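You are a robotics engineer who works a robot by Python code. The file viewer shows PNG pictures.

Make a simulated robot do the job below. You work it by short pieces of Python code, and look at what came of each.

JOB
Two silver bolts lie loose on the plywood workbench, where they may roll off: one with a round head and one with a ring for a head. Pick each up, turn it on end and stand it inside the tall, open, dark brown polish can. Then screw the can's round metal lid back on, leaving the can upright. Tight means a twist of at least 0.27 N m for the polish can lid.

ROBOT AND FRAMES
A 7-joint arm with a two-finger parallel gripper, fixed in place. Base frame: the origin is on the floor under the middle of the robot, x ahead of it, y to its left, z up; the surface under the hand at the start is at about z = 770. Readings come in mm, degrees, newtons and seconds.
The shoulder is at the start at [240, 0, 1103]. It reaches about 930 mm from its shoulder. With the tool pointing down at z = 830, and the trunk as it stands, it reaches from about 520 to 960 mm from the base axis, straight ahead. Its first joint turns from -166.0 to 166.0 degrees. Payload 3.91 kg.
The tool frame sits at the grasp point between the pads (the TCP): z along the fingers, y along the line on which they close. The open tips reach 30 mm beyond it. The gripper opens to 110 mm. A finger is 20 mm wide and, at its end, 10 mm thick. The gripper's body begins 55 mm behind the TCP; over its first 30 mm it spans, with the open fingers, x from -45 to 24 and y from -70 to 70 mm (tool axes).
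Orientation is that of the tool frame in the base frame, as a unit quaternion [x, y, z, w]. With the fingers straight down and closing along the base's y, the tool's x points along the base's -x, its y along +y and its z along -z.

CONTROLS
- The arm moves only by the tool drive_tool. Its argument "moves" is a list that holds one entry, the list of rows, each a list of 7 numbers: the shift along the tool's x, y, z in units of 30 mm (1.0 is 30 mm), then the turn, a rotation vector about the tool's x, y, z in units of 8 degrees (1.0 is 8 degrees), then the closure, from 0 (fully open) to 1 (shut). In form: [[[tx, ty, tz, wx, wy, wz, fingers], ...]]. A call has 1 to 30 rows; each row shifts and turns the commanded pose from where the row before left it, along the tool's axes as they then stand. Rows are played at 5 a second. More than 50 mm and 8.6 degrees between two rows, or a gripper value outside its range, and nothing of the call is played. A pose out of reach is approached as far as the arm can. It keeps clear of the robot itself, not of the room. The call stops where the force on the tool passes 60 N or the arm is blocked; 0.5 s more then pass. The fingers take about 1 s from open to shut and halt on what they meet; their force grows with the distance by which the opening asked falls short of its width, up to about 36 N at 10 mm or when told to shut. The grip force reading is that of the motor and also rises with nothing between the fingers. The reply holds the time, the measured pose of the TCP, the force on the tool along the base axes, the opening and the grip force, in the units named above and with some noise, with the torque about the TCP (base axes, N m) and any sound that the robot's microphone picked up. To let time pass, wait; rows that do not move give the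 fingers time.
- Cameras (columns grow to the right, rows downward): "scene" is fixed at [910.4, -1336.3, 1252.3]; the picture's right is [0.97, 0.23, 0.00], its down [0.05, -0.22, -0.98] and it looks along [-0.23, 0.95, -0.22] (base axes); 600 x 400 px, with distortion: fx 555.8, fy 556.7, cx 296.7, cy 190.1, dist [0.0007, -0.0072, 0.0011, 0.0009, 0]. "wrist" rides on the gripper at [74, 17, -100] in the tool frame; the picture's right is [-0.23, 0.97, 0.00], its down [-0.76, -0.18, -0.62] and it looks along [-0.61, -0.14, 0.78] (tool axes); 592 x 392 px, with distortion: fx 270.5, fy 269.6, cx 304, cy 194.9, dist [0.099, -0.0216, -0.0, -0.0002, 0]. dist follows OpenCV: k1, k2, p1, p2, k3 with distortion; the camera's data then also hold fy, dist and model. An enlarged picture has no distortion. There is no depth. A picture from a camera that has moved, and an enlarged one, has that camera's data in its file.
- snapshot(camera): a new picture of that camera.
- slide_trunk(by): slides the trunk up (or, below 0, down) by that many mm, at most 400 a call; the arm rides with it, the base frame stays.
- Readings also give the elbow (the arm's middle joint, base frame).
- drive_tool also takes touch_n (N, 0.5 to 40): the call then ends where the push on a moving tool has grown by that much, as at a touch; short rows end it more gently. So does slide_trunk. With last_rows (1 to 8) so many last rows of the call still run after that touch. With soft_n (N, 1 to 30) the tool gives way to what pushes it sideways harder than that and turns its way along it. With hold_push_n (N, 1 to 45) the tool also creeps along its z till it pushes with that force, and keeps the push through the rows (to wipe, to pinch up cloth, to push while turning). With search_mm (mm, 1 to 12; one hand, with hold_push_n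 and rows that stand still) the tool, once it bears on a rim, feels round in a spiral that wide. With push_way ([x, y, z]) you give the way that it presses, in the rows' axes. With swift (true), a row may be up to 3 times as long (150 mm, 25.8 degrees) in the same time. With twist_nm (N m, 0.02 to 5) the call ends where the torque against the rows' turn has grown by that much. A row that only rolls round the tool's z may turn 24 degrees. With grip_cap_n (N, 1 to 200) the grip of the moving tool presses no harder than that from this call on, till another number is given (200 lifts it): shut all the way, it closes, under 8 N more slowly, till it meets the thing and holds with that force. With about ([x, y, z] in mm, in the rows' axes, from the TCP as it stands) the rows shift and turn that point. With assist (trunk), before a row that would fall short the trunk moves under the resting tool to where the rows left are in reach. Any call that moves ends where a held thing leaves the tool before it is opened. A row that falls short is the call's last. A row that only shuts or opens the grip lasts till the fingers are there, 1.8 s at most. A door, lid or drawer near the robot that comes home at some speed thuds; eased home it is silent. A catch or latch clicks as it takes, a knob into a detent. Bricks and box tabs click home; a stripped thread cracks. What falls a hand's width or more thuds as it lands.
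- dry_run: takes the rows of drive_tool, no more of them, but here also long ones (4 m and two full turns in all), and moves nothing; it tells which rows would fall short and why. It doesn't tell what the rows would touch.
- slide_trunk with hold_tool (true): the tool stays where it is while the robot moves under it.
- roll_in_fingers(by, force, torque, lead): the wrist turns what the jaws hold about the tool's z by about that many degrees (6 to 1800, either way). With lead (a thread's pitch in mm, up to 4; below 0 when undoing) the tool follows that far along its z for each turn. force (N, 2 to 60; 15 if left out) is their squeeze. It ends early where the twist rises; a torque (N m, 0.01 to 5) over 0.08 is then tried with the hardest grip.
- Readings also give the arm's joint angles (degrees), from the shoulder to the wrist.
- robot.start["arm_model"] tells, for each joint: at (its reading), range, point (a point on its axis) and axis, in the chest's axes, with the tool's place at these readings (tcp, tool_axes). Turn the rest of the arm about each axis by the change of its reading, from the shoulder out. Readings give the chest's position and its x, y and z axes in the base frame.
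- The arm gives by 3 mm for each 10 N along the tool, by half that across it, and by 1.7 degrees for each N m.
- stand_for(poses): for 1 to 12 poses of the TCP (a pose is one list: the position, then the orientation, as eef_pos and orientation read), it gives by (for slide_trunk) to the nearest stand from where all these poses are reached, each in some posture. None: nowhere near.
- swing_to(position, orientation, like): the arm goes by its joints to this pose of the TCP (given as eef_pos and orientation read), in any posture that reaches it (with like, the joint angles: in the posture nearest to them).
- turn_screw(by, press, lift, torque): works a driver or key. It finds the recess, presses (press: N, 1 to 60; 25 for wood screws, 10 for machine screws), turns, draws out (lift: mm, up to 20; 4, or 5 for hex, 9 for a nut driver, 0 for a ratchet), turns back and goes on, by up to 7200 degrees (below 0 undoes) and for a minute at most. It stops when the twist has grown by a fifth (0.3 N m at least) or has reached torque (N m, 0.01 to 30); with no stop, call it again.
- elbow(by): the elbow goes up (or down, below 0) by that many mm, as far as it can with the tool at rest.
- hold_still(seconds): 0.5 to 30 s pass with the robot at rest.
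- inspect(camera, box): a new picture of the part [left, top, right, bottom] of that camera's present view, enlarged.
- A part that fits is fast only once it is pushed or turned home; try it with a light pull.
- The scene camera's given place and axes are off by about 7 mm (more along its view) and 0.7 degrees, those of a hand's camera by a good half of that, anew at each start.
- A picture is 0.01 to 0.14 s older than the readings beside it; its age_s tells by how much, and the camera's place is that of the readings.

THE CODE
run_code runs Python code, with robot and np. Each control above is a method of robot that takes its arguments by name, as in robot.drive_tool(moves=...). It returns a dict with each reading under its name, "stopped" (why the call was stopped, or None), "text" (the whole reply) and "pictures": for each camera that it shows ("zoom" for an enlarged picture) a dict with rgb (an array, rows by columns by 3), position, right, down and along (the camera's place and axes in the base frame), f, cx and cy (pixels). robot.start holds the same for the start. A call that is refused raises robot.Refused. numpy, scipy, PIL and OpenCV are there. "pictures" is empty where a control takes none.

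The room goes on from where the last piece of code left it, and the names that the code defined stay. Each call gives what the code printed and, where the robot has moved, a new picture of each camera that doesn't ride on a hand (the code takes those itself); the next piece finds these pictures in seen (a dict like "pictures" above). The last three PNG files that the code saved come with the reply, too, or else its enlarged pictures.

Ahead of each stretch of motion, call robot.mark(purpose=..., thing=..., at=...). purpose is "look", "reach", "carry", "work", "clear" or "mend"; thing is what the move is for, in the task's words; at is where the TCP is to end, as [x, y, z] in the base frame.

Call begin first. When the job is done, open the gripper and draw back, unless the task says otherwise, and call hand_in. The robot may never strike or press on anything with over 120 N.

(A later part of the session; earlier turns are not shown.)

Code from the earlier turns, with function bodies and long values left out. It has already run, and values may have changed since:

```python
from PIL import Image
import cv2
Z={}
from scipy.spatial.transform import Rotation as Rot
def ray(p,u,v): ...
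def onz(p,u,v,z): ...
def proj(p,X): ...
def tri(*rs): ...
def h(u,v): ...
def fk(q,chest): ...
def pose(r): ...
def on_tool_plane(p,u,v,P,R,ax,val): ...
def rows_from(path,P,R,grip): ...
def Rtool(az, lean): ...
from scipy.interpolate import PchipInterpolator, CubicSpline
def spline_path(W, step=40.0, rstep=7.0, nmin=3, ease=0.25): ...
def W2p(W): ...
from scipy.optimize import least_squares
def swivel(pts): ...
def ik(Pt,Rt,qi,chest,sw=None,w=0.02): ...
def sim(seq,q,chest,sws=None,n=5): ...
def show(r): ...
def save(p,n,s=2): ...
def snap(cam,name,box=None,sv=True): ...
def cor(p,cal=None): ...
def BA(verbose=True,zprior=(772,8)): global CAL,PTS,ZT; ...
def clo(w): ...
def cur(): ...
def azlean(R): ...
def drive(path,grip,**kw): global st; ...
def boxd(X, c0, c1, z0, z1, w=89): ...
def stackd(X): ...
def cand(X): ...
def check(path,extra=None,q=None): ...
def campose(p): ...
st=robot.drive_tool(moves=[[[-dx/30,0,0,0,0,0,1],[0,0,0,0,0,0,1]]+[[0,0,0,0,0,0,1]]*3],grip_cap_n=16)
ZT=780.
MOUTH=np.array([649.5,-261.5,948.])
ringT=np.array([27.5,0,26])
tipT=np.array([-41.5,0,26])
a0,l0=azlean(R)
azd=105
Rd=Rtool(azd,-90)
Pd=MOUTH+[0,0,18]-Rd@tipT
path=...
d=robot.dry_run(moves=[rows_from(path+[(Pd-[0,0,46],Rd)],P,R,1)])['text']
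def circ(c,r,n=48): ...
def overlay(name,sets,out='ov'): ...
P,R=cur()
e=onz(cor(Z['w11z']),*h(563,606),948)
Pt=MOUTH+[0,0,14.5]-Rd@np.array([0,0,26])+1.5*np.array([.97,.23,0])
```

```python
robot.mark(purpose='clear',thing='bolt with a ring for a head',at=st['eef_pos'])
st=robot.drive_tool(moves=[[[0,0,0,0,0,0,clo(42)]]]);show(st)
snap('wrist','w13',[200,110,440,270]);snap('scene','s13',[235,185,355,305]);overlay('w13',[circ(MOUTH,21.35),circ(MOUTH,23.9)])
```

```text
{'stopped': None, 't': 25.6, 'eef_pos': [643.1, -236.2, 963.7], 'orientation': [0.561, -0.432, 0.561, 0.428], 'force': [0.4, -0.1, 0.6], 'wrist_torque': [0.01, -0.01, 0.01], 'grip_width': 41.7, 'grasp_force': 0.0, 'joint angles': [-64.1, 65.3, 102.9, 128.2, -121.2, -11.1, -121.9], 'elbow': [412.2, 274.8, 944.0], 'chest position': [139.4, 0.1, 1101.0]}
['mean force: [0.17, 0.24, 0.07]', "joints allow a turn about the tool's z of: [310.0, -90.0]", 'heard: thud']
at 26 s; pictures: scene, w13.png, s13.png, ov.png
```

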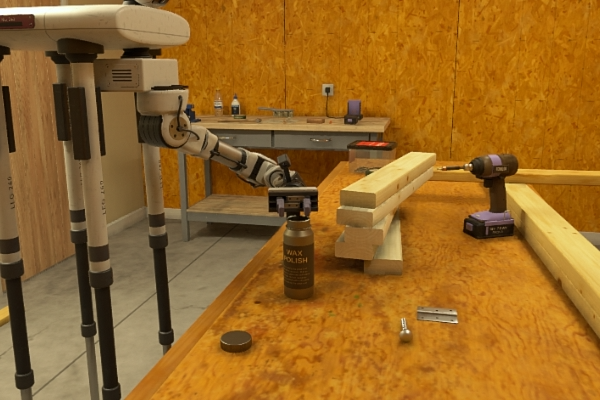

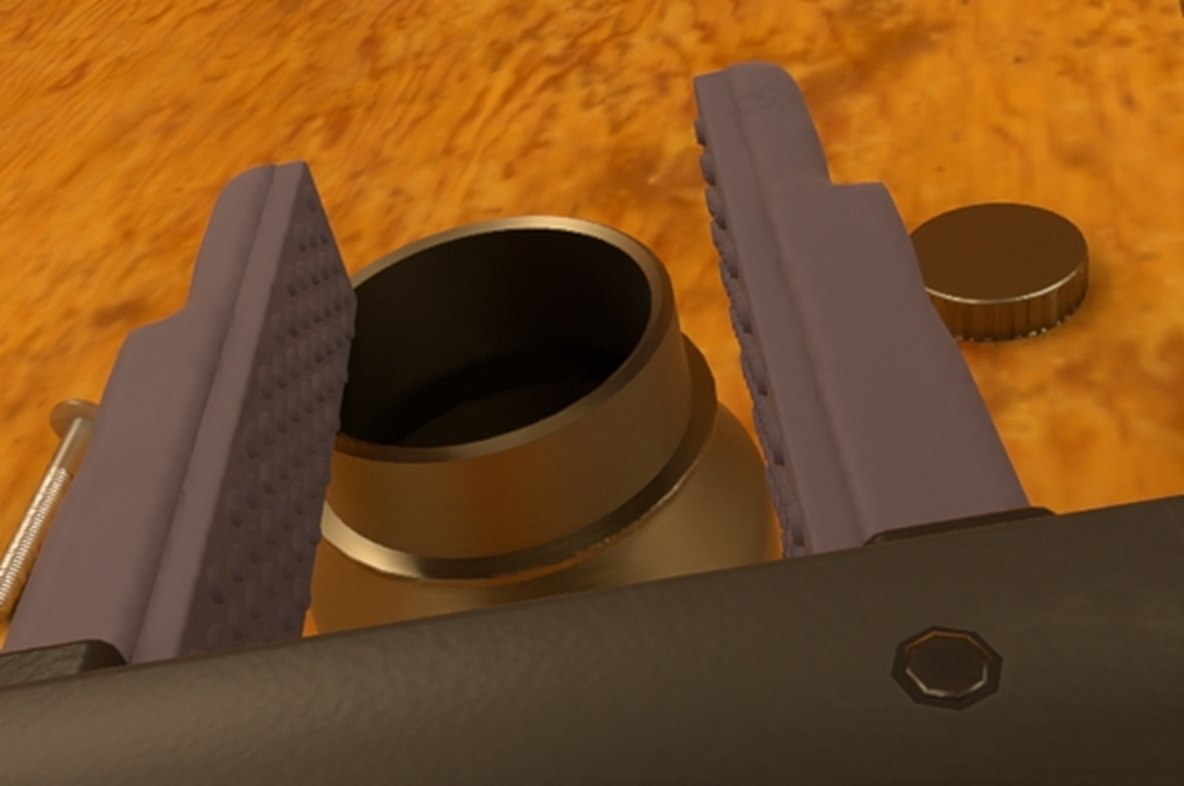

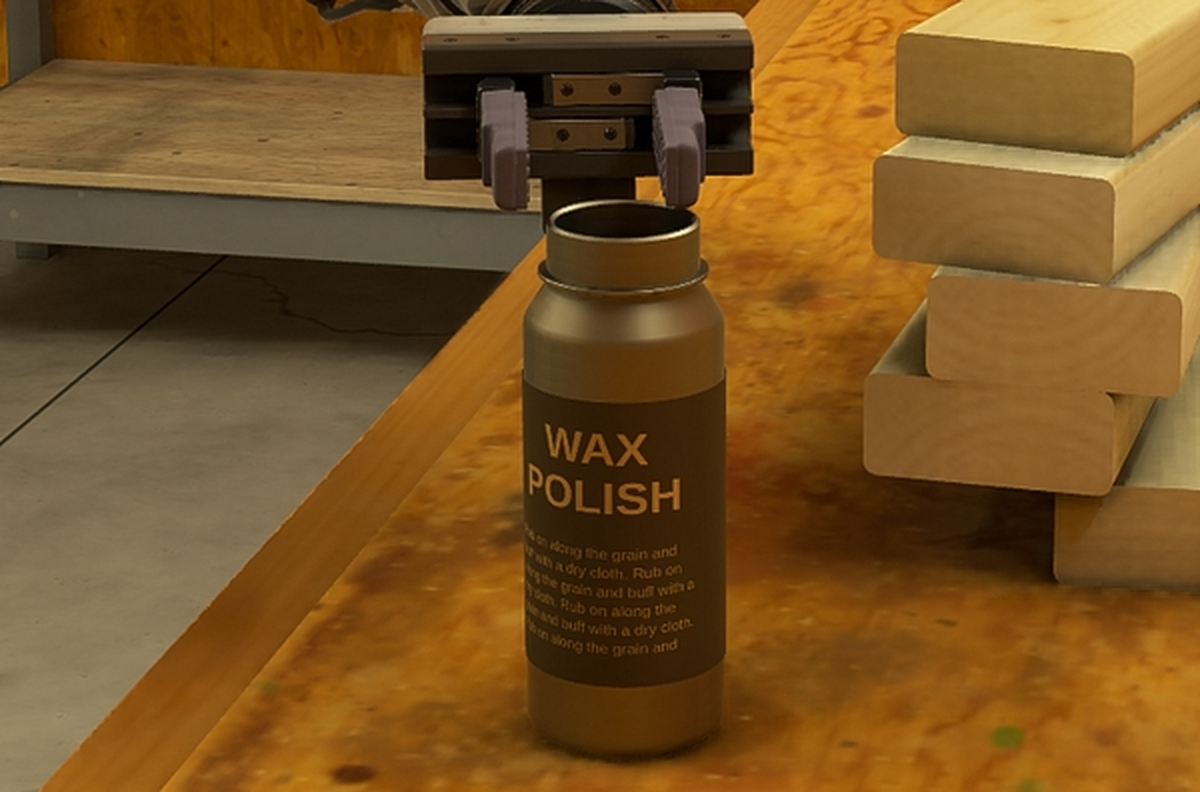

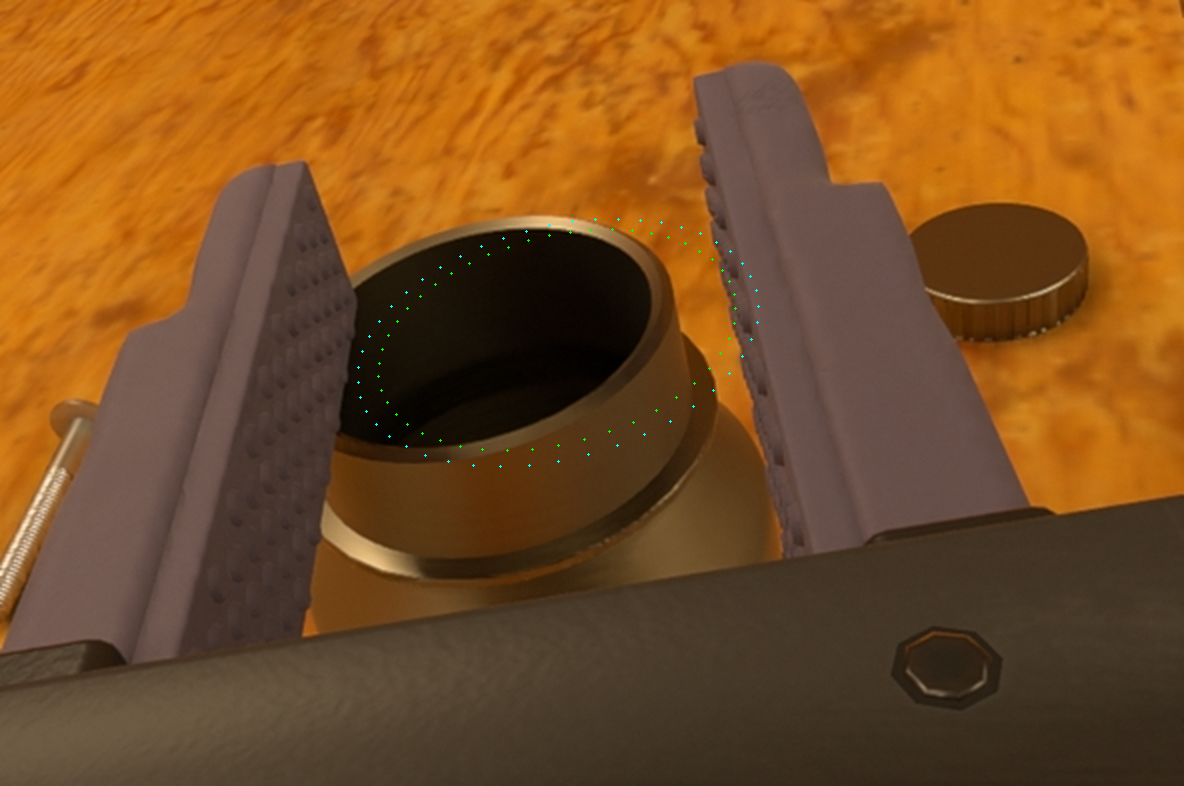

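```python
def Rtool(az,lean,roll=0):
    return Rot.from_euler('z',az,degrees=True).as_matrix()@Rot.from_euler('x',roll,degrees=True).as_matrix()@Rot.from_euler('y',-lean,degrees=True).as_matrix()@np.diag([-1.,1,-1])
def spline_path(W,step=40.,rstep=7.,nmin=3):
    W=np.array([list(w)+[0]*(6-len(w)) for w in W],float)
    dist=lambda Q:np.maximum(np.linalg.norm(np.diff(Q[:,:3],axis=0),axis=1)/step,np.linalg.norm(np.diff(Q[:,3:],axis=0),axis=1)/rstep)
    s=np.r_[0,np.cumsum(dist(W))];f=PchipInterpolator(s,W)
    ss=np.linspace(0,s[-1],600);L=np.r_[0,np.cumsum(dist(f(ss)))]
    n=max(nmin,int(np.ceil(L[-1]+2)));v=np.ones(n)
    for i,k in enumerate([.35,.7]):
        if n>2*i+1: v[i]=k;v[-1-i]=k
    Q=f(np.interp(np.cumsum(v)/v.sum()*L[-1],L,ss))
    return [(q[:3],Rtool(*q[3:])) for q in Q]
def fitcirc(obs,r,c0,fixz=None):
    def f(x):
        z=x[2] if fixz is None else fixz
        return np.array([np.linalg.norm(onz(cor(Z[k]),*h(u,v),z)[:2]-x[:2])-(r if r else x[3]) for k,u,v in obs]+[(x[2]-c0[2])*1e-3,(x[3]-20)*1e-4])
    s=least_squares(f,np.r_[c0,20]);print('circ',s.x,'res',s.fun[:-2]);return s.x
snap('scene','s14',[268,205,328,245]);snap('wrist','w14',[200,110,440,270])
x=fitcirc([('w13',*q) for q in [(357,289),(430,247),(545,229),(620,246),(652,298),(620,367),(520,428),(410,447),(345,434)]],None,MOUTH,948)
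t=PTS['rtip']-PTS['head'];slope=np.degrees(np.arcsin(t[2]/np.linalg.norm(t)));t/=np.linalg.norm(t);az=np.degrees(np.arctan2(t[1],t[0]));print(az,slope)
Rg=Rtool(az,-6,-14);G=PTS['head']+13.5*t;Pg=G-25.2*Rg[:,2];print(Pg)
P,R=cur();a0,l0=azlean(R)
Pa=Pg-Rg[:,2]*32
path=spline_path([[*P,a0,l0],[651,-240,990,104,-78],[720,-290,1003,101,-50,-3],[825,-375,925,97,-19,-11],[*Pa,az,-6,-14]],step=36,rstep=7.5)
print(len(path));check(path+[(Pg,Rg)])
print(robot.dry_run(moves=[rows_from(path+[(Pg,Rg)],P,R,.8)])['text'])
```

```text
circ [ 659.73 -262.47  948.     21.74] res [-0.32  0.26 -0.14  0.25 -0.1  -0.09 -0.08  0.07  0.16]
95.1603993877379 -4.855269970713489
[ 880.92 -410.11  815.22]
15
[ 644 -236  971] [105 -87] q [ -62   72  103  129 -122   -8 -126] e0.0 hand-stack 36 arm-stack 59 hand-can 11 arm-can 68 low 148
[ 647 -238  984] [104 -82] q [ -59   83  102  130 -125   -5 -131] e0.0 hand-stack 38 arm-stack 61 hand-can 21 arm-can 74 low 166
[ 655 -242  992] [104 -75] q [ -55   94  102  129 -129   -5 -136] e0.0 hand-stack 52 arm-stack 65 hand-can 27 arm-can 78 low 183
[ 669 -252  997] [103 -68] q [ -51  103  102  125 -132   -7 -141] e0.0 hand-stack 62 arm-stack 72 hand-can 28 arm-can 78 low 196
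[ 689 -266 1001] [102 -61] q [ -45  110  102  120 -134  -11 -144] e0.0 hand-stack 81 arm-stack 85 hand-can 31 arm-can 79 low 197
[ 710 -283 1003] [101 -53] q [ -39  116  104  114 -135  -16 -147] e0.0 hand-stack 103 arm-stack 106 hand-can 45 arm-can 84 low 196
[ 731 -299 1001] [101 -46] q [ -32  119  107  107 -135  -22 -150] e0.0 hand-stack 125 arm-stack 130 hand-can 54 arm-can 90 low 192
[ 754 -317  990] [100 -39] q [ -24  121  112  100 -133  -28 -152] e0.0 hand-stack 145 arm-stack 150 hand-can 49 arm-can 93 low 178
[ 777 -337  973] [ 99 -33] q [ -15  121  117   92 -131  -34 -153] e0.0 hand-stack 165 arm-stack 163 hand-can 46 arm-can 94 low 159
[ 799 -355  953] [ 98 -27] q [  -7  119  121   83 -129  -39 -154] e0.0 hand-stack 184 arm-stack 175 hand-can 58 arm-can 100 low 138
[ 820 -371  930] [ 97 -21] q [   0  116  126   74 -126  -44 -154] e0.0 hand-stack 198 arm-stack 180 hand-can 77 arm-can 111 low 115
[ 840 -386  906] [ 96 -15] q [   7  111  129   64 -124  -50 -153] e0.0 hand-stack 213 arm-stack 176 hand-can 97 arm-can 125 low 90
[ 857 -398  878] [ 96 -10] q [  13  106  131   52 -123  -55 -150] e0.0 hand-stack 228 arm-stack 169 hand-can 110 arm-can 116 low 62
[ 868 -404  857] [95 -8] q [  18  101  133   43 -122  -58 -148] e0.0 hand-stack 238 arm-stack 163 hand-can 121 arm-can 97 low 41
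[ 873 -407  846] [95 -6] q [  20   98  133   38 -122  -60 -146] e0.0 hand-stack 241 arm-stack 161 hand-can 128 arm-can 84 low 30
[ 881 -410  815] [95 -6] q [  23   93  133   29 -122  -60 -142] e0.0 hand-stack 242 arm-stack 153 hand-can 135 arm-can 54 low -1
every row is in reach
at 26 s; pictures: scene, s14.png, w14.png
```

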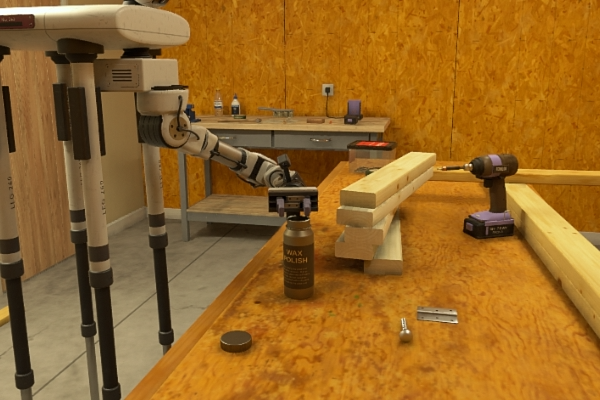

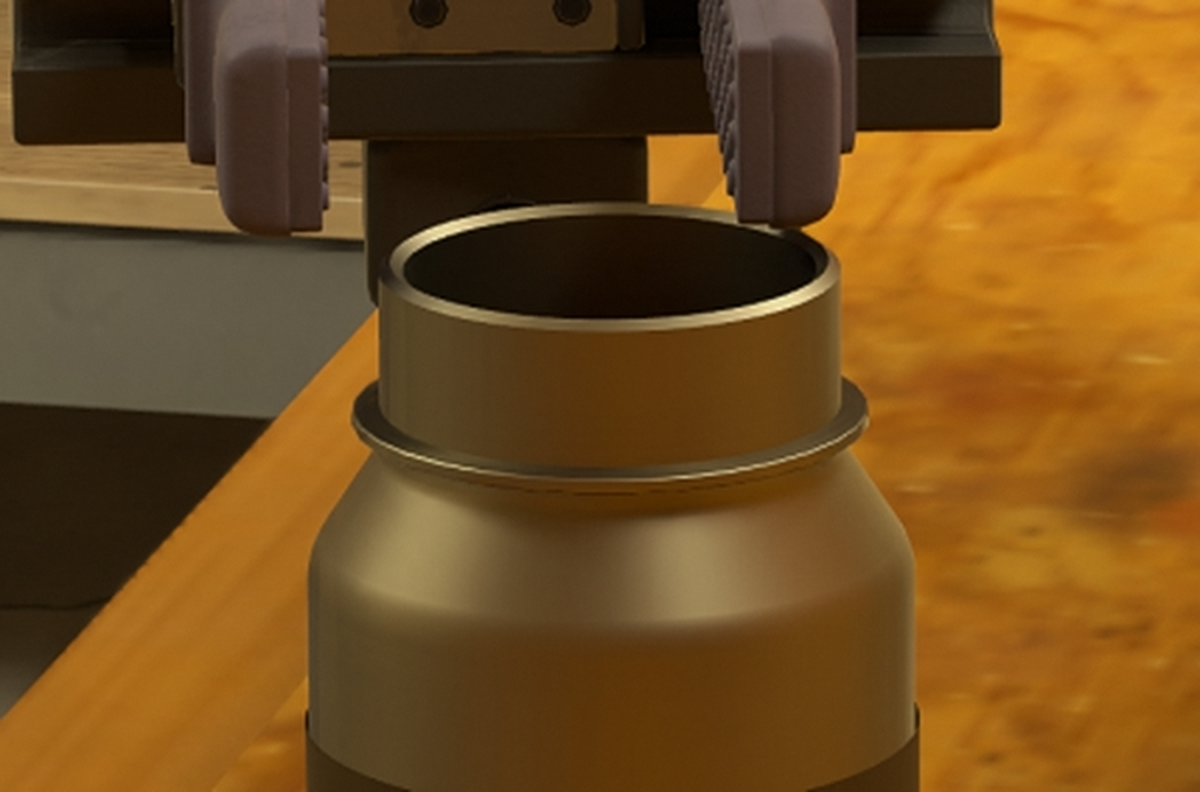

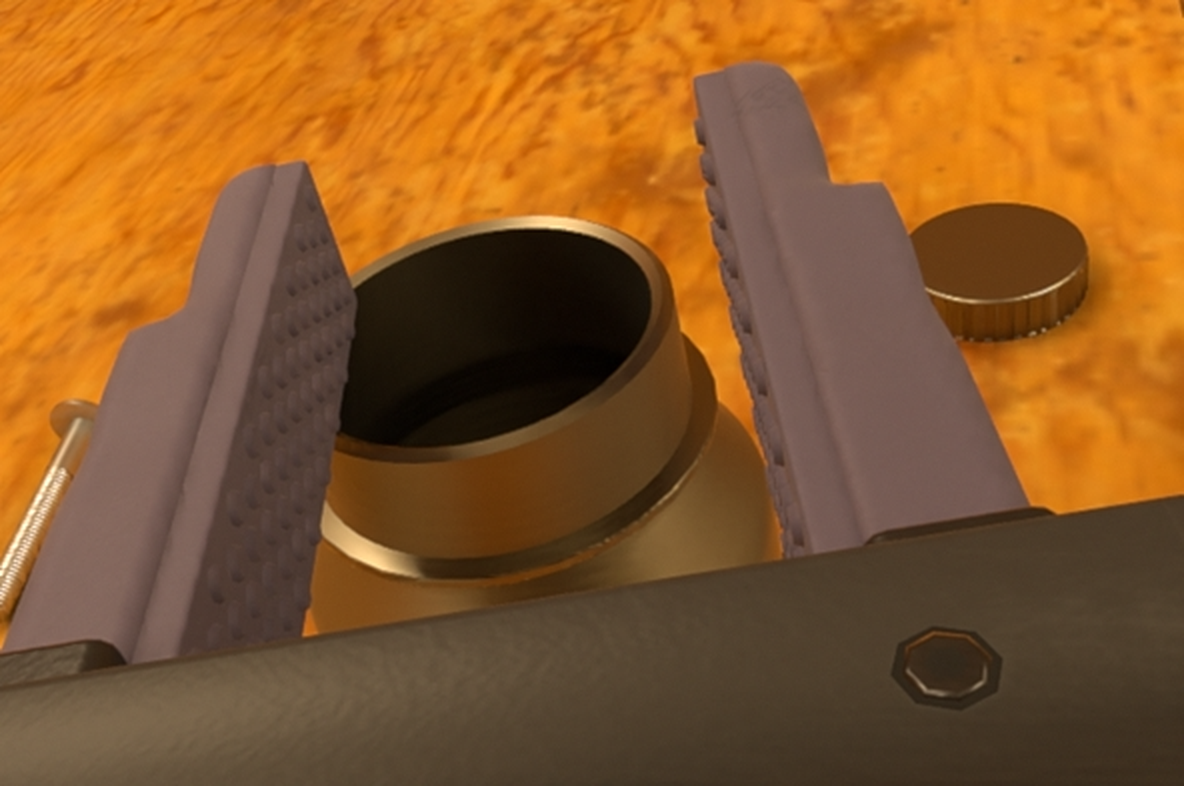

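```python
MOUTH=np.array([659.3,-262.3,948.]);PTS['mouth']=MOUTH.copy()
print(onz(cor(Z['s14']),*h(610,267),948.4))
def check2(path,sw):
    q=np.array(st['joint angles']);c=np.array(st['chest position']);out=[]
    for p,r in path:
        q,e=ik(p,r,q,c,sw=sw,w=0.002);pts=fk(q,c)[2]
        A=np.vstack([np.linspace(pts[3],pts[5],12),np.linspace(pts[5],p-r[:,2]*120,4)])
        out.append((int(stackd(A).min()-55),int(cand(A).min()-55)))
    print(sw,out)
print('now',swivel(fk(np.array(st['joint angles']),np.array(st['chest position']))[2]))
for sw in (70,90,110): check2(path+[(Pg,Rg)],sw)
```

```text
[ 657.6 -260.   948.4]
now 107.98265789358537
70 [(58, 70), (61, 77), (65, 80), (71, 79), (85, 79), (105, 82), (129, 88), (147, 89), (149, 89), (146, 93), (141, 103), (135, 117), (131, 98), (132, 80), (135, 70), (137, 43)]
90 [(58, 70), (61, 77), (65, 80), (71, 79), (85, 79), (105, 82), (121, 88), (122, 89), (116, 89), (108, 93), (101, 103), (98, 104), (101, 81), (110, 65), (118, 56), (127, 34)]
110 [(58, 70), (61, 77), (65, 80), (71, 79), (85, 79), (96, 82), (96, 88), (89, 89), (78, 89), (69, 93), (65, 102), (69, 81), (82, 60), (99, 46), (110, 41), (121, 23)]
at 26 s; pictures: none, as the robot has not moved
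```

```python
robot.mark(purpose='reach',thing='bolt with a round head',at=Pg.tolist())
n=len(path);g=clo(42)+(clo(20)-clo(42))*np.clip((np.arange(n)-3)/6,0,1)
drive(path,g)
snap('wrist','w15');snap('wrist','w15z',[200,45,410,185]);snap('scene','s15',[368,296,440,348]);
```

```text
{'stopped': None, 't': 29.2, 'eef_pos': [871.3, -409.8, 844.7], 'orientation': [0.726, -0.675, 0.119, -0.053], 'force': [0.2, -0.6, 0.2], 'wrist_torque': [0.0, -0.01, 0.02], 'grip_width': 21.9, 'grasp_force': 0.1, 'joint angles': [18.9, 96.3, 126.3, 37.6, -115.1, -61.6, -147.0], 'elbow': [571.6, -141.1, 1121.7], 'chest position': [140.5, -0.3, 1101.9]}
["joints allow a turn about the tool's z of: [320.0, -30.0]"]
err [-1.65 -2.33 -1.4 ] [-0.01  0.25 -0.26]
at 29 s; pictures: scene, w15.png, w15z.png, s15.png
```

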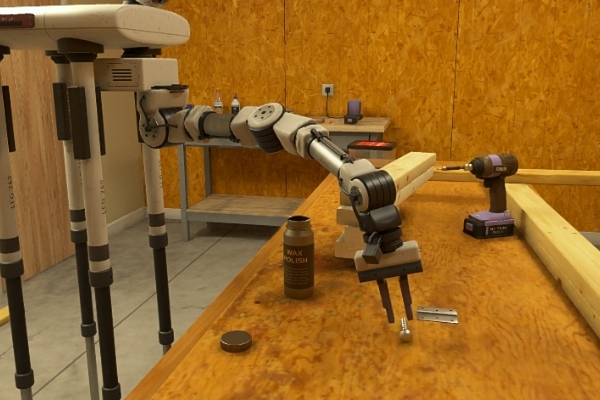

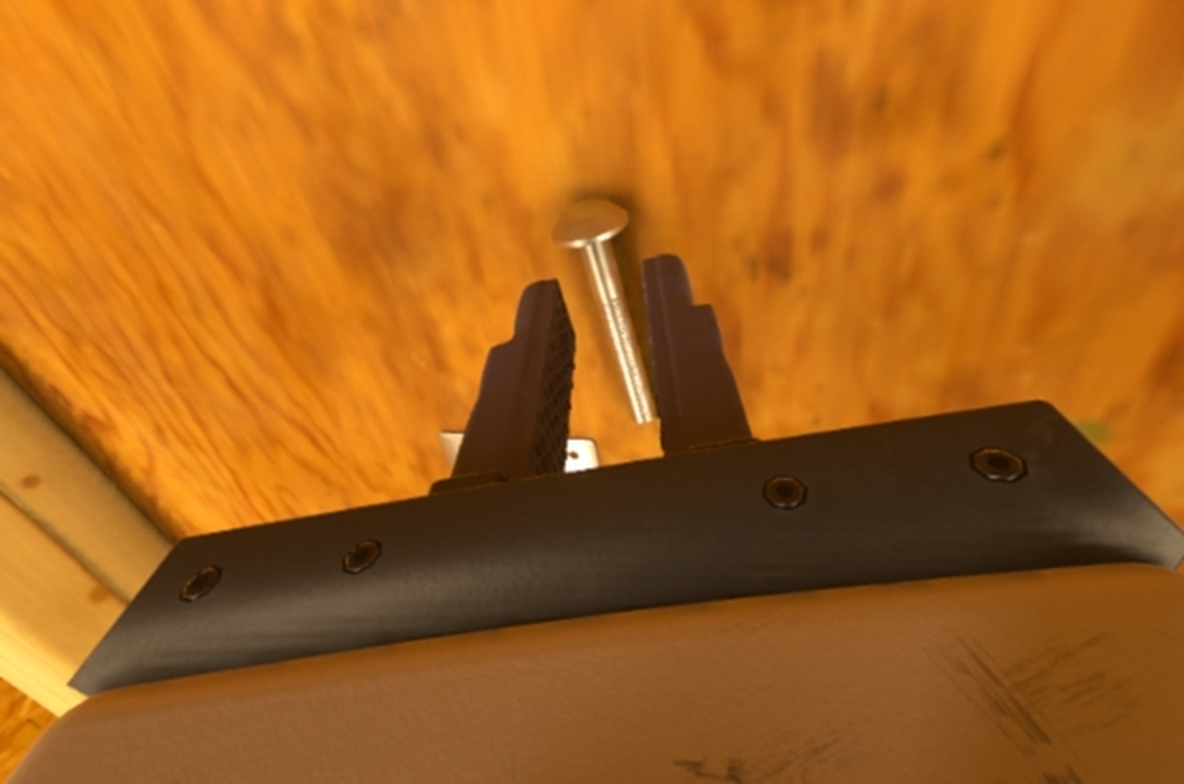

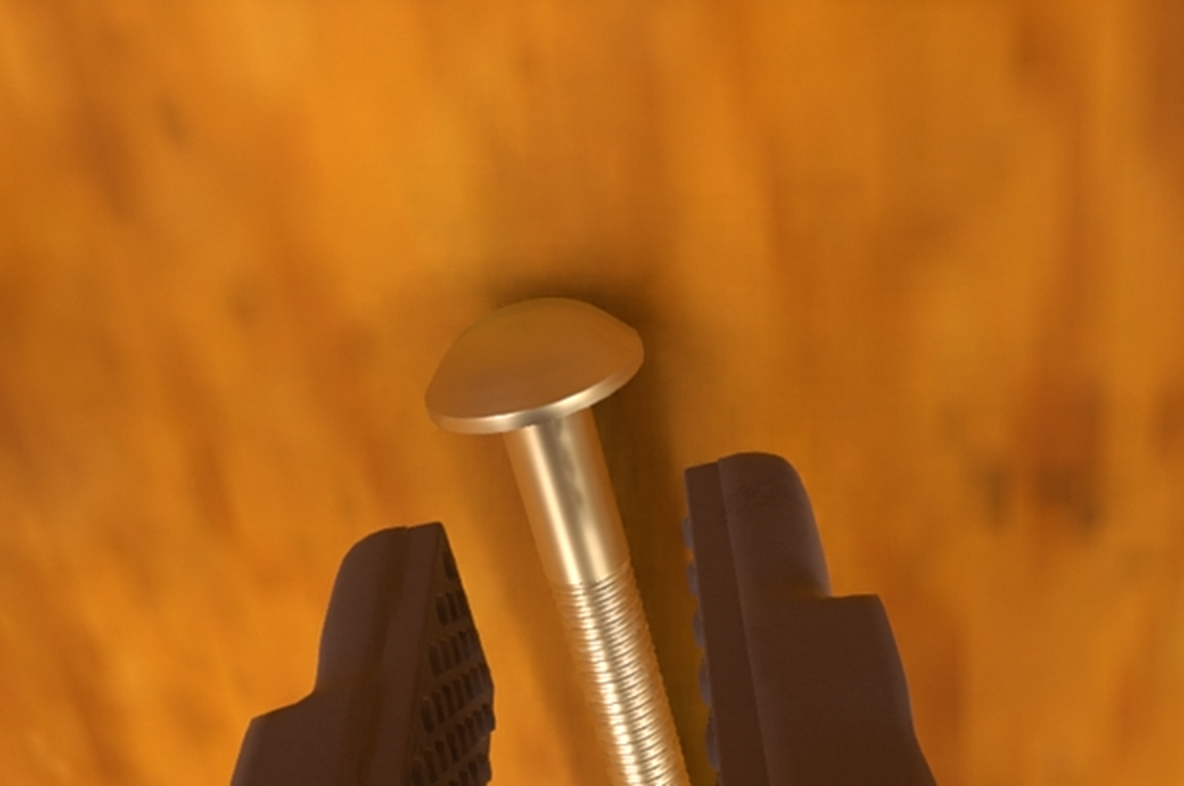

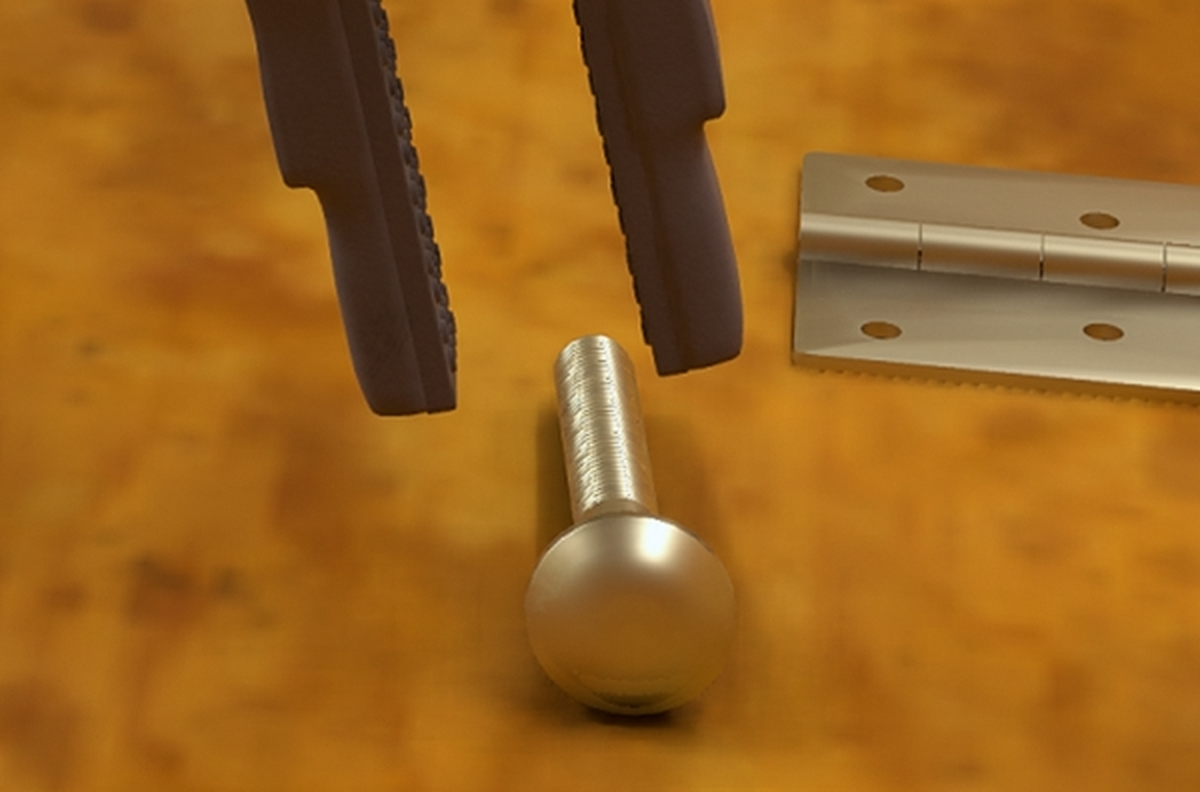

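```python
P,R=cur();Pc=campose(Z['w15z']);print(P,Pc)
hd=onz(cor(Z['w15z']),*h(536,382),ZT+12);tp=onz(cor(Z['w15']),*h(644,417),ZT+5)
print(hd,tp,np.linalg.norm(hd-tp));print('tool',R.T@(hd-Pc),R.T@(tp-Pc))
print(tri(ray(cor(Z['w15z']),*h(536,382)),ray(cor(Z['s15']),*h(631,614))))
print('scene pads',(proj(cor(Z['s15']),[Pc+R@np.array(q) for q in [(10,11,30),(10,-11,30)]])+.5)*2-.5,'seen (456,410),(659,377)')
c=cor(Z['w15z']);print('pad corners',on_tool_plane(c,*h(441,522),Pc,R,2,30),on_tool_plane(c,*h(685,467),Pc,R,2,30))
print('head dia',np.hypot(219,53)/2/c['f']*((hd-c['position'])@c['along']))
```

```text
[ 871.3 -409.8  844.7] [ 872.8  -409.61  846.45]
[ 890.42 -424.28  792.  ] [ 883.57 -347.08  785.  ] 77.82487750293204
tool [10.12 -2.9  58.14] [-67.67  -1.    56.76]
(array([ 889.38, -424.65,  792.21]), [0.94, 0.94])
scene pads [[477.13 399.07]
 [667.16 368.08]] seen (456,410),(659,377)
pad corners [  9.67 -11.57  30.  ] [ 9.93 11.99 30.  ]
head dia 24.341606480995626
at 29 s; pictures: none, as the robot has not moved
```

```python
g=clo(22)
rows=[[-1.6/30,-1.0/30,6/30,0,0,-.65/8,g],[-1.9/30,-1.0/30,9/30,0,0,-.65/8,clo(18)]]+[[0,0,d/30,0,0,0,clo(18)] for d in [7,4.5,2.5,1.2]+[0.7]*8]
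st=robot.drive_tool(moves=[rows],touch_n=2);show(st)
p=snap('wrist','w16',[200,45,410,185]);snap('scene','s16',[368,300,440,352]);print(campose(p))
```

```text
{'stopped': "stopped in row 10: the force on the tool changed by as much as was asked; the commanded pose now lies on the row's line, as far along as the tool got", 't': 32.0, 'eef_pos': [880.5, -408.9, 815.8], 'orientation': [0.734, -0.667, 0.117, -0.05], 'force': [0.1, -0.3, 0.6], 'wrist_torque': [0.01, 0.03, 0.01], 'grip_width': 17.7, 'grasp_force': 0.1, 'joint angles': [21.7, 90.9, 125.0, 28.6, -114.6, -61.8, -143.9], 'elbow': [564.4, -158.4, 1089.1], 'chest position': [140.5, -0.4, 1101.9]}
["joints allow a turn about the tool's z of: [310.0, -30.0]", "stopped in row 10: the force on the tool changed by as much as was asked; the commanded pose now lies on the row's line, as far along as the tool got"]
[ 882.35 -408.05  813.67]
at 32 s; pictures: scene, w16.png, s16.png
```

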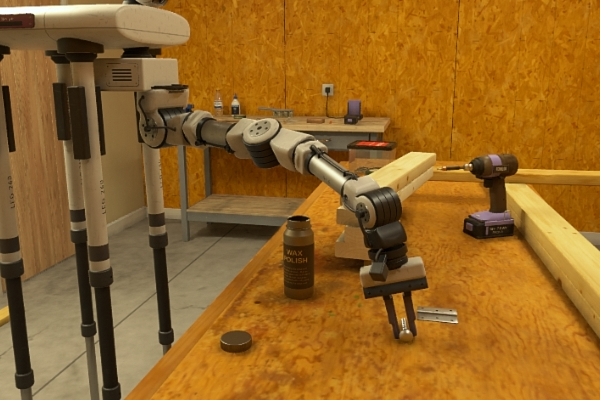

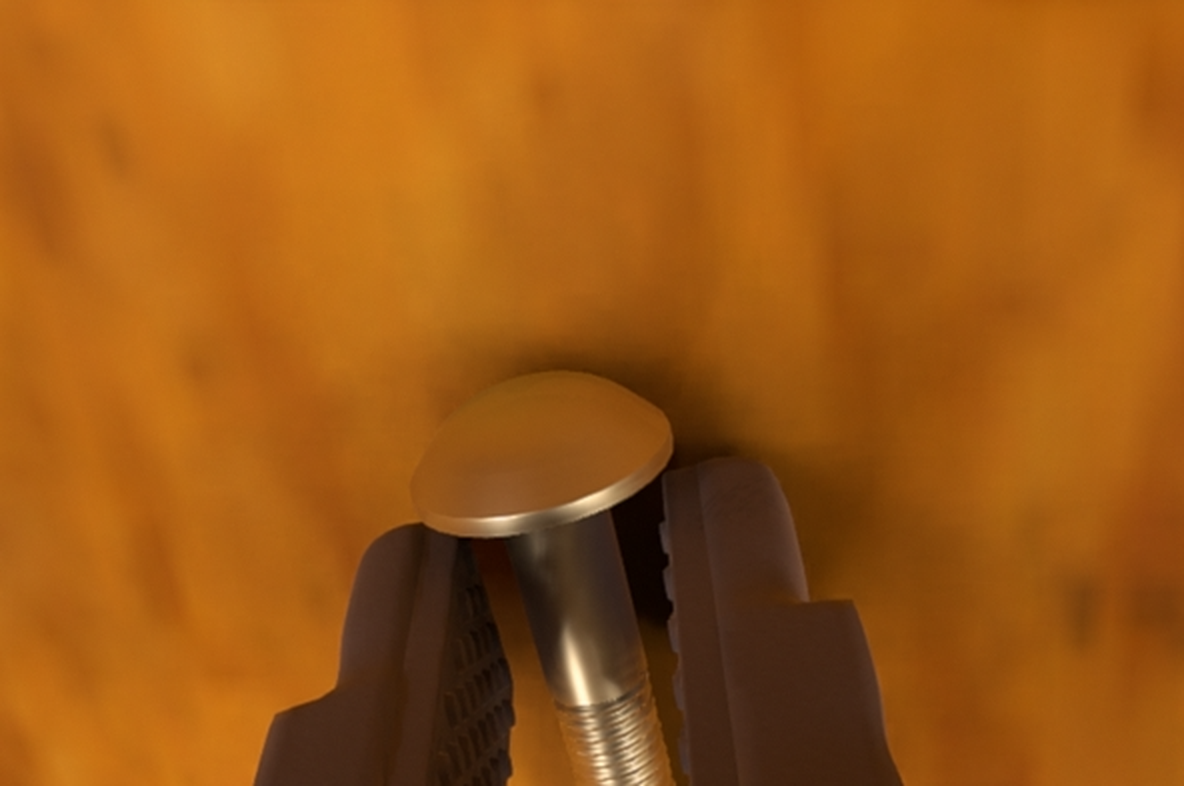

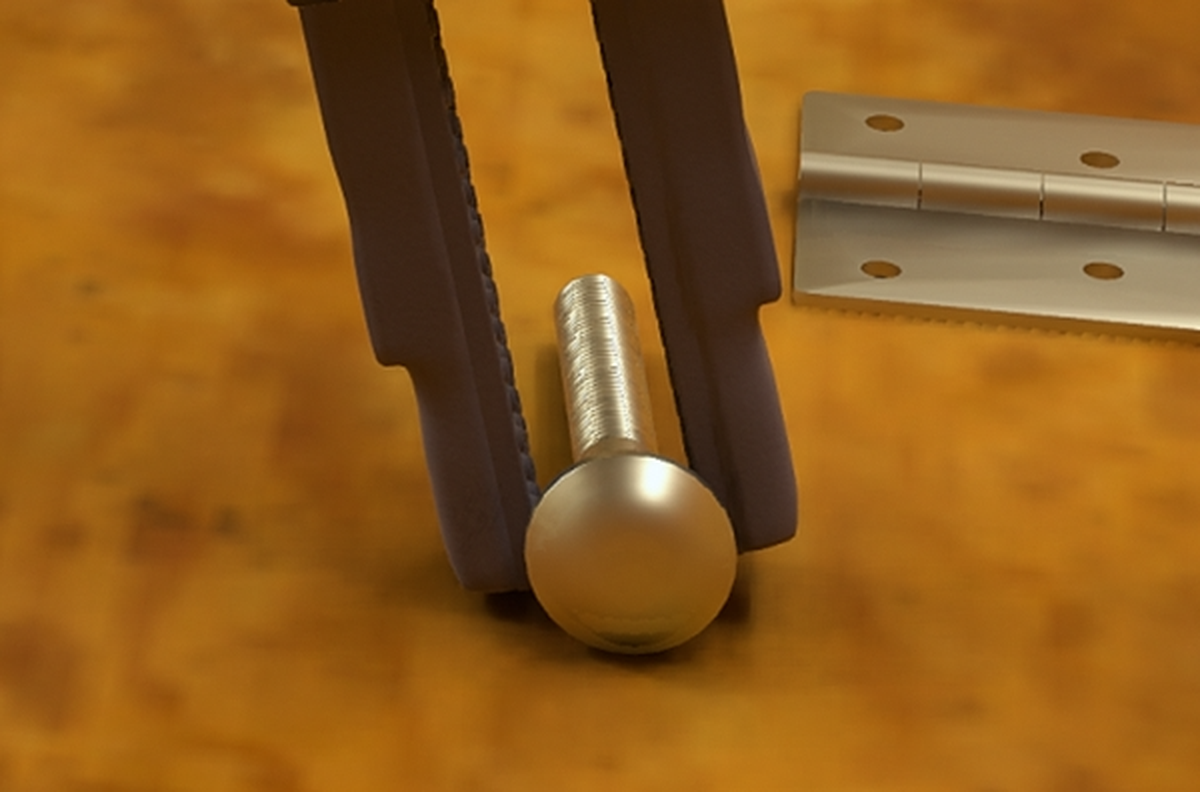

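```python
P,R=cur();Pc=campose(Z['w16']);c=cor(Z['w16'])
o,d=ray(c,*h(543,474));X=o+d/(d@c['along'])*24.0*c['f']/(269/2);print('head in tool',R.T@(X-Pc))
st=robot.drive_tool(moves=[[[0,0,0,0,0,0,1],[0,0,0,0,0,0,1]]],grip_cap_n=18);show(st)
snap('wrist','w17',[200,45,410,185],sv=False)
robot.mark(purpose='carry',thing='bolt with a round head',at=[652,-237,962])
P,R=cur()
assert 8<st['grip_width']<11
drive([(P+[-d*.3,d*.15,d],R) for d in (4,12,22,31,36)],1)
p=snap('wrist','w18',[200,45,410,185]);snap('scene','s18',[360,280,432,332]);
a=Z['w17']['rgb'].mean(2);b=Z['w18']['rgb'].mean(2)
Image.fromarray(np.stack([a,b,b],2).astype(np.uint8)).resize((1184,786),Image.LANCZOS).save('cmp.png')
```

```text
head in tool [14.6  -0.19 24.95]
{'stopped': None, 't': 33.4, 'eef_pos': [880.4, -408.9, 815.9], 'orientation': [0.734, -0.667, 0.117, -0.05], 'force': [-0.2, -0.3, 1.4], 'wrist_torque': [0.0, -0.02, 0.02], 'grip_width': 9.1, 'grasp_force': 21.7, 'joint angles': [21.7, 90.9, 125.0, 28.7, -114.6, -61.8, -143.9], 'elbow': [564.8, -157.1, 1086.9], 'chest position': [140.5, -0.4, 1101.9]}
['mean force: [-0.17, -0.01, 0.24]', "joints allow a turn about the tool's z of: [310.0, -30.0]"]
{'stopped': None, 't': 34.8, 'eef_pos': [870.2, -402.5, 851.2], 'orientation': [0.734, -0.667, 0.119, -0.05], 'force': [-1.5, 0.4, -0.1], 'wrist_torque': [0.0, 0.01, 0.0], 'grip_width': 9.1, 'grasp_force': 21.2, 'joint angles': [16.7, 97.2, 124.3, 40.9, -112.9, -61.9, -149.7], 'elbow': [573.8, -132.4, 1127.7], 'chest position': [140.4, -0.4, 1101.9]}
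["joints allow a turn about the tool's z of: [320.0, -20.0]"]
err [ 0.6  1.  -0.7] [-0.15 -0.17 -0.01]
at 35 s; pictures: scene, w18.png, s18.png, cmp.png
```

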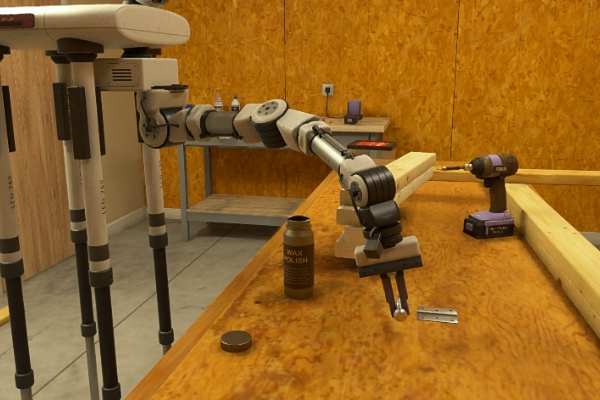

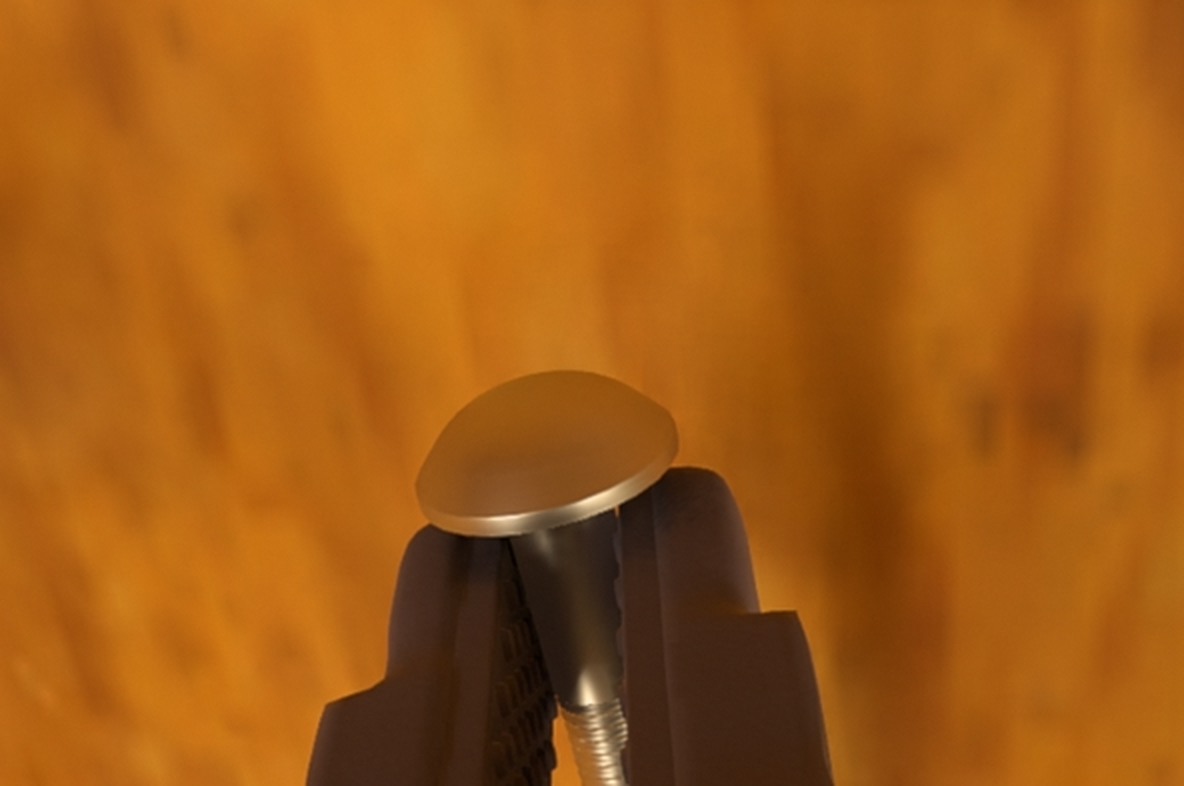

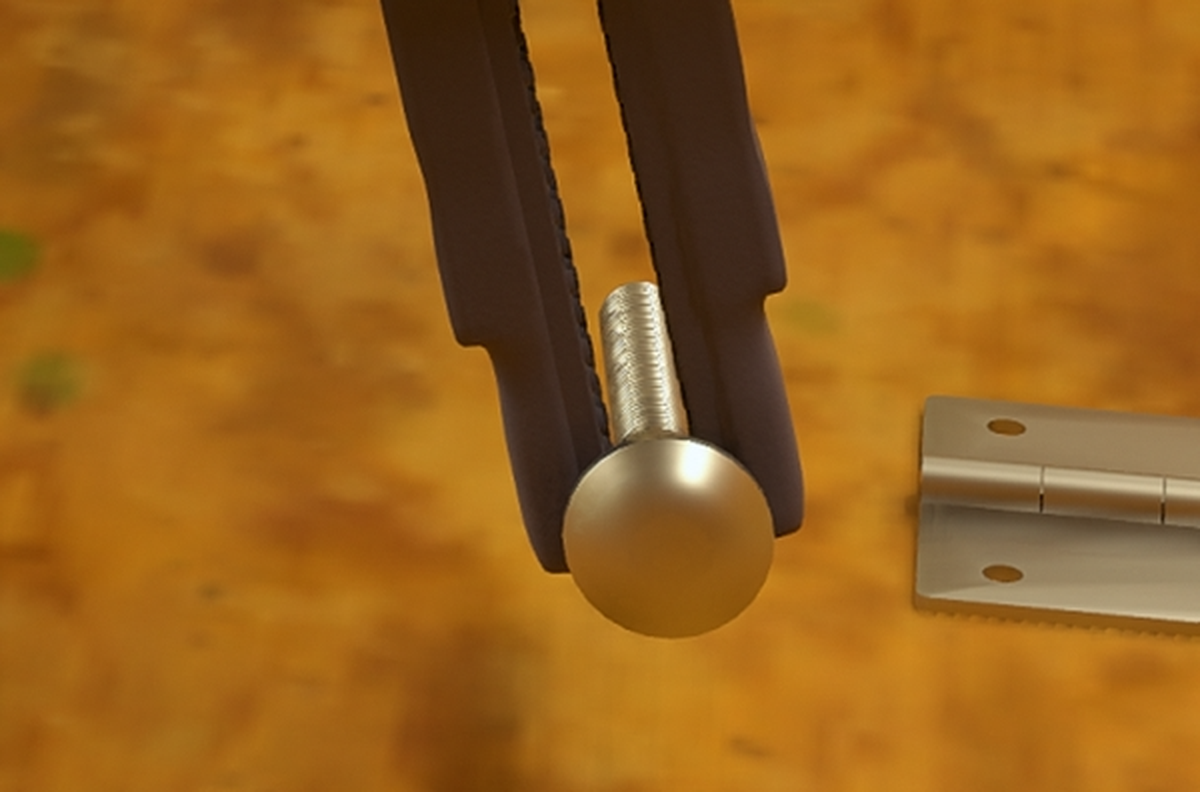

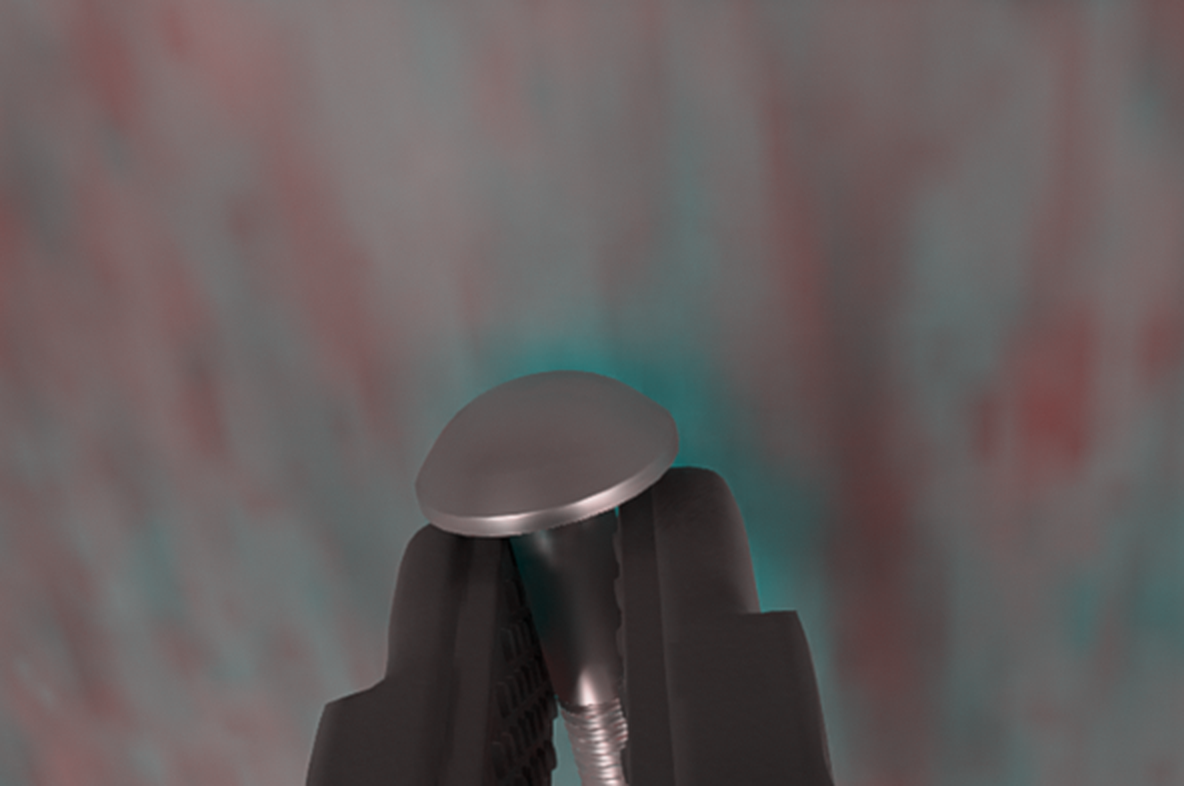

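```python
headT=np.array([14.6,0,25]);tipT=np.array([-63.2,0,23.7])
azd=106;Rd=Rtool(azd,-90.5)
Pd=MOUTH+[0,0,18]-Rd@tipT;print(Pd)
P,R=cur()
e=Rot.from_matrix(R@np.diag([-1.,1,-1])).as_euler('ZXY',degrees=True);print(e)
path=spline_path([[*P,e[0],-e[2],e[1]],[825,-372,940,97,-19,-11],[735,-300,1035,101,-50,-4],[668,-250,1048,105,-80,0],[*Pd,azd,-90.5]],step=32,rstep=7.)
print(len(path));check(path+[(Pd-[0,0,66],Rd)],[tipT,headT]);check2(path,110)
print(robot.dry_run(moves=[rows_from(path+[(Pd-[0,0,66],Rd)],P,R,1)])['text'])
```

```text
[ 652.62 -238.99 1028.99]
[ 96.23 -13.42   6.37]
17
[ 866 -400  861] [96 -7] q [  15   99  124   45 -113  -61 -151] e0.0 hand-stack 224 arm-stack 151 hand-can 111 arm-can 94 low 45
[ 858 -395  879] [ 96 -10] q [  11  103  123   52 -113  -59 -153] e0.0 hand-stack 218 arm-stack 156 hand-can 103 arm-can 111 low 63
[ 846 -387  905] [ 97 -13] q [   6  107  121   61 -114  -56 -155] e0.0 hand-stack 209 arm-stack 163 hand-can 96 arm-can 124 low 89
[ 832 -377  930] [ 97 -17] q [   0  110  118   69 -116  -53 -157] e0.0 hand-stack 202 arm-stack 171 hand-can 82 arm-can 117 low 109
[ 816 -365  953] [ 97 -22] q [  -5  113  115   77 -117  -50 -158] e0.0 hand-stack 197 arm-stack 176 hand-can 71 arm-can 112 low 128
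[ 800 -353  975] [ 98 -27] q [ -12  114  111   84 -119  -46 -159] e0.0 hand-stack 189 arm-stack 179 hand-can 63 arm-can 110 low 146
[ 783 -339  995] [ 99 -33] q [ -18  115  107   90 -120  -42 -159] e0.0 hand-stack 179 arm-stack 179 hand-can 64 arm-can 112 low 162
[ 765 -324 1014] [ 99 -39] q [ -25  115  103   97 -121  -37 -159] e0.0 hand-stack 167 arm-stack 169 hand-can 73 arm-can 115 low 177
[ 748 -310 1029] [100 -45] q [ -31  114   99  103 -122  -32 -159] e0.0 hand-stack 153 arm-stack 157 hand-can 70 arm-can 118 low 187
[ 731 -297 1036] [101 -51] q [ -37  112   97  109 -122  -27 -158] e0.0 hand-stack 138 arm-stack 143 hand-can 55 arm-can 115 low 192
[ 716 -285 1040] [102 -58] q [ -42  109   95  114 -122  -21 -158] e0.0 hand-stack 123 arm-stack 126 hand-can 42 arm-can 112 low 194
[ 700 -274 1044] [103 -64] q [ -47  105   94  119 -121  -16 -157] e0.0 hand-stack 108 arm-stack 111 hand-can 34 arm-can 109 low 197
[ 686 -263 1047] [104 -71] q [ -51  101   94  123 -120  -11 -156] e0.0 hand-stack 94 arm-stack 99 hand-can 31 arm-can 107 low 199
[ 673 -254 1048] [105 -77] q [ -54   96   94  127 -118   -7 -153] e0.0 hand-stack 81 arm-stack 90 hand-can 33 arm-can 106 low 201
[ 662 -246 1045] [105 -84] q [ -57   88   95  129 -116   -5 -149] e0.0 hand-stack 68 arm-stack 81 hand-can 31 arm-can 101 low 199
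[ 656 -241 1035] [106 -88] q [ -59   79   96  130 -113   -5 -145] e0.0 hand-stack 60 arm-stack 73 hand-can 23 arm-can 93 low 191
[ 653 -239 1029] [106 -90] q [ -61   74   96  130 -112   -7 -142] e0.0 hand-stack 58 arm-stack 69 hand-can 18 arm-can 89 low 186
[ 653 -239  963] [106 -90] q [ -64   61  101  127 -112  -14 -129] e0.0 hand-stack 32 arm-stack 49 hand-can 0 arm-can 62 low 120
110 [(94, 49), (83, 62), (74, 81), (72, 100), (73, 111), (81, 110), (91, 111), (101, 115), (110, 117), (114, 115), (114, 111), (110, 109), (99, 107), (90, 105), (81, 101), (72, 93), (69, 89)]
every row is in reach
at 35 s; pictures: scene
```

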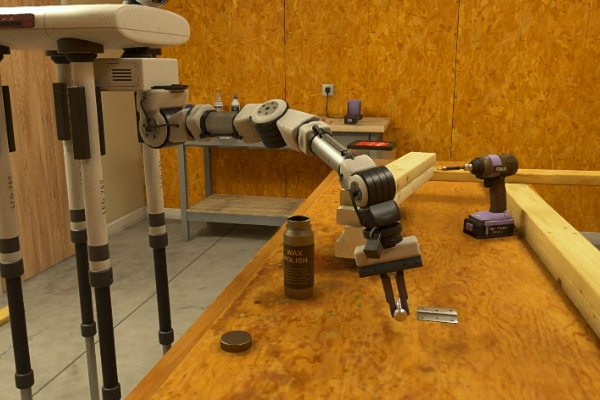

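```python
drive(path,1)
snap('wrist','w19',[200,90,425,260]);snap('scene','s19',[250,160,355,235]);overlay('w19',[circ(MOUTH,21.35),circ(MOUTH,23.9)])
P,R=cur();print(campose(Z['w19']));print((proj(cor(Z['s19']),[P+R@tipT,P+R@headT,MOUTH])+.5)*2-.5)
```

```text
{'stopped': None, 't': 38.5, 'eef_pos': [652.7, -238.6, 1028.1], 'orientation': [0.561, -0.425, 0.568, 0.426], 'force': [0.0, 0.3, -1.3], 'wrist_torque': [-0.04, 0.0, 0.02], 'grip_width': 9.1, 'grasp_force': 21.2, 'joint angles': [-60.6, 73.6, 95.9, 130.2, -112.7, -7.2, -140.9], 'elbow': [437.7, 282.2, 997.9], 'chest position': [140.8, -0.3, 1101.9]}
["joints allow a turn about the tool's z of: [320.0, -80.0]"]
err [ 0.08  0.39 -0.89] [ 0.07 -0.27 -0.01]
[ 653.99 -236.72 1028.17]
[[566.36 537.98]
 [563.38 147.02]
 [564.25 623.07]]
at 39 s; pictures: scene, w19.png, s19.png, ov.png
```

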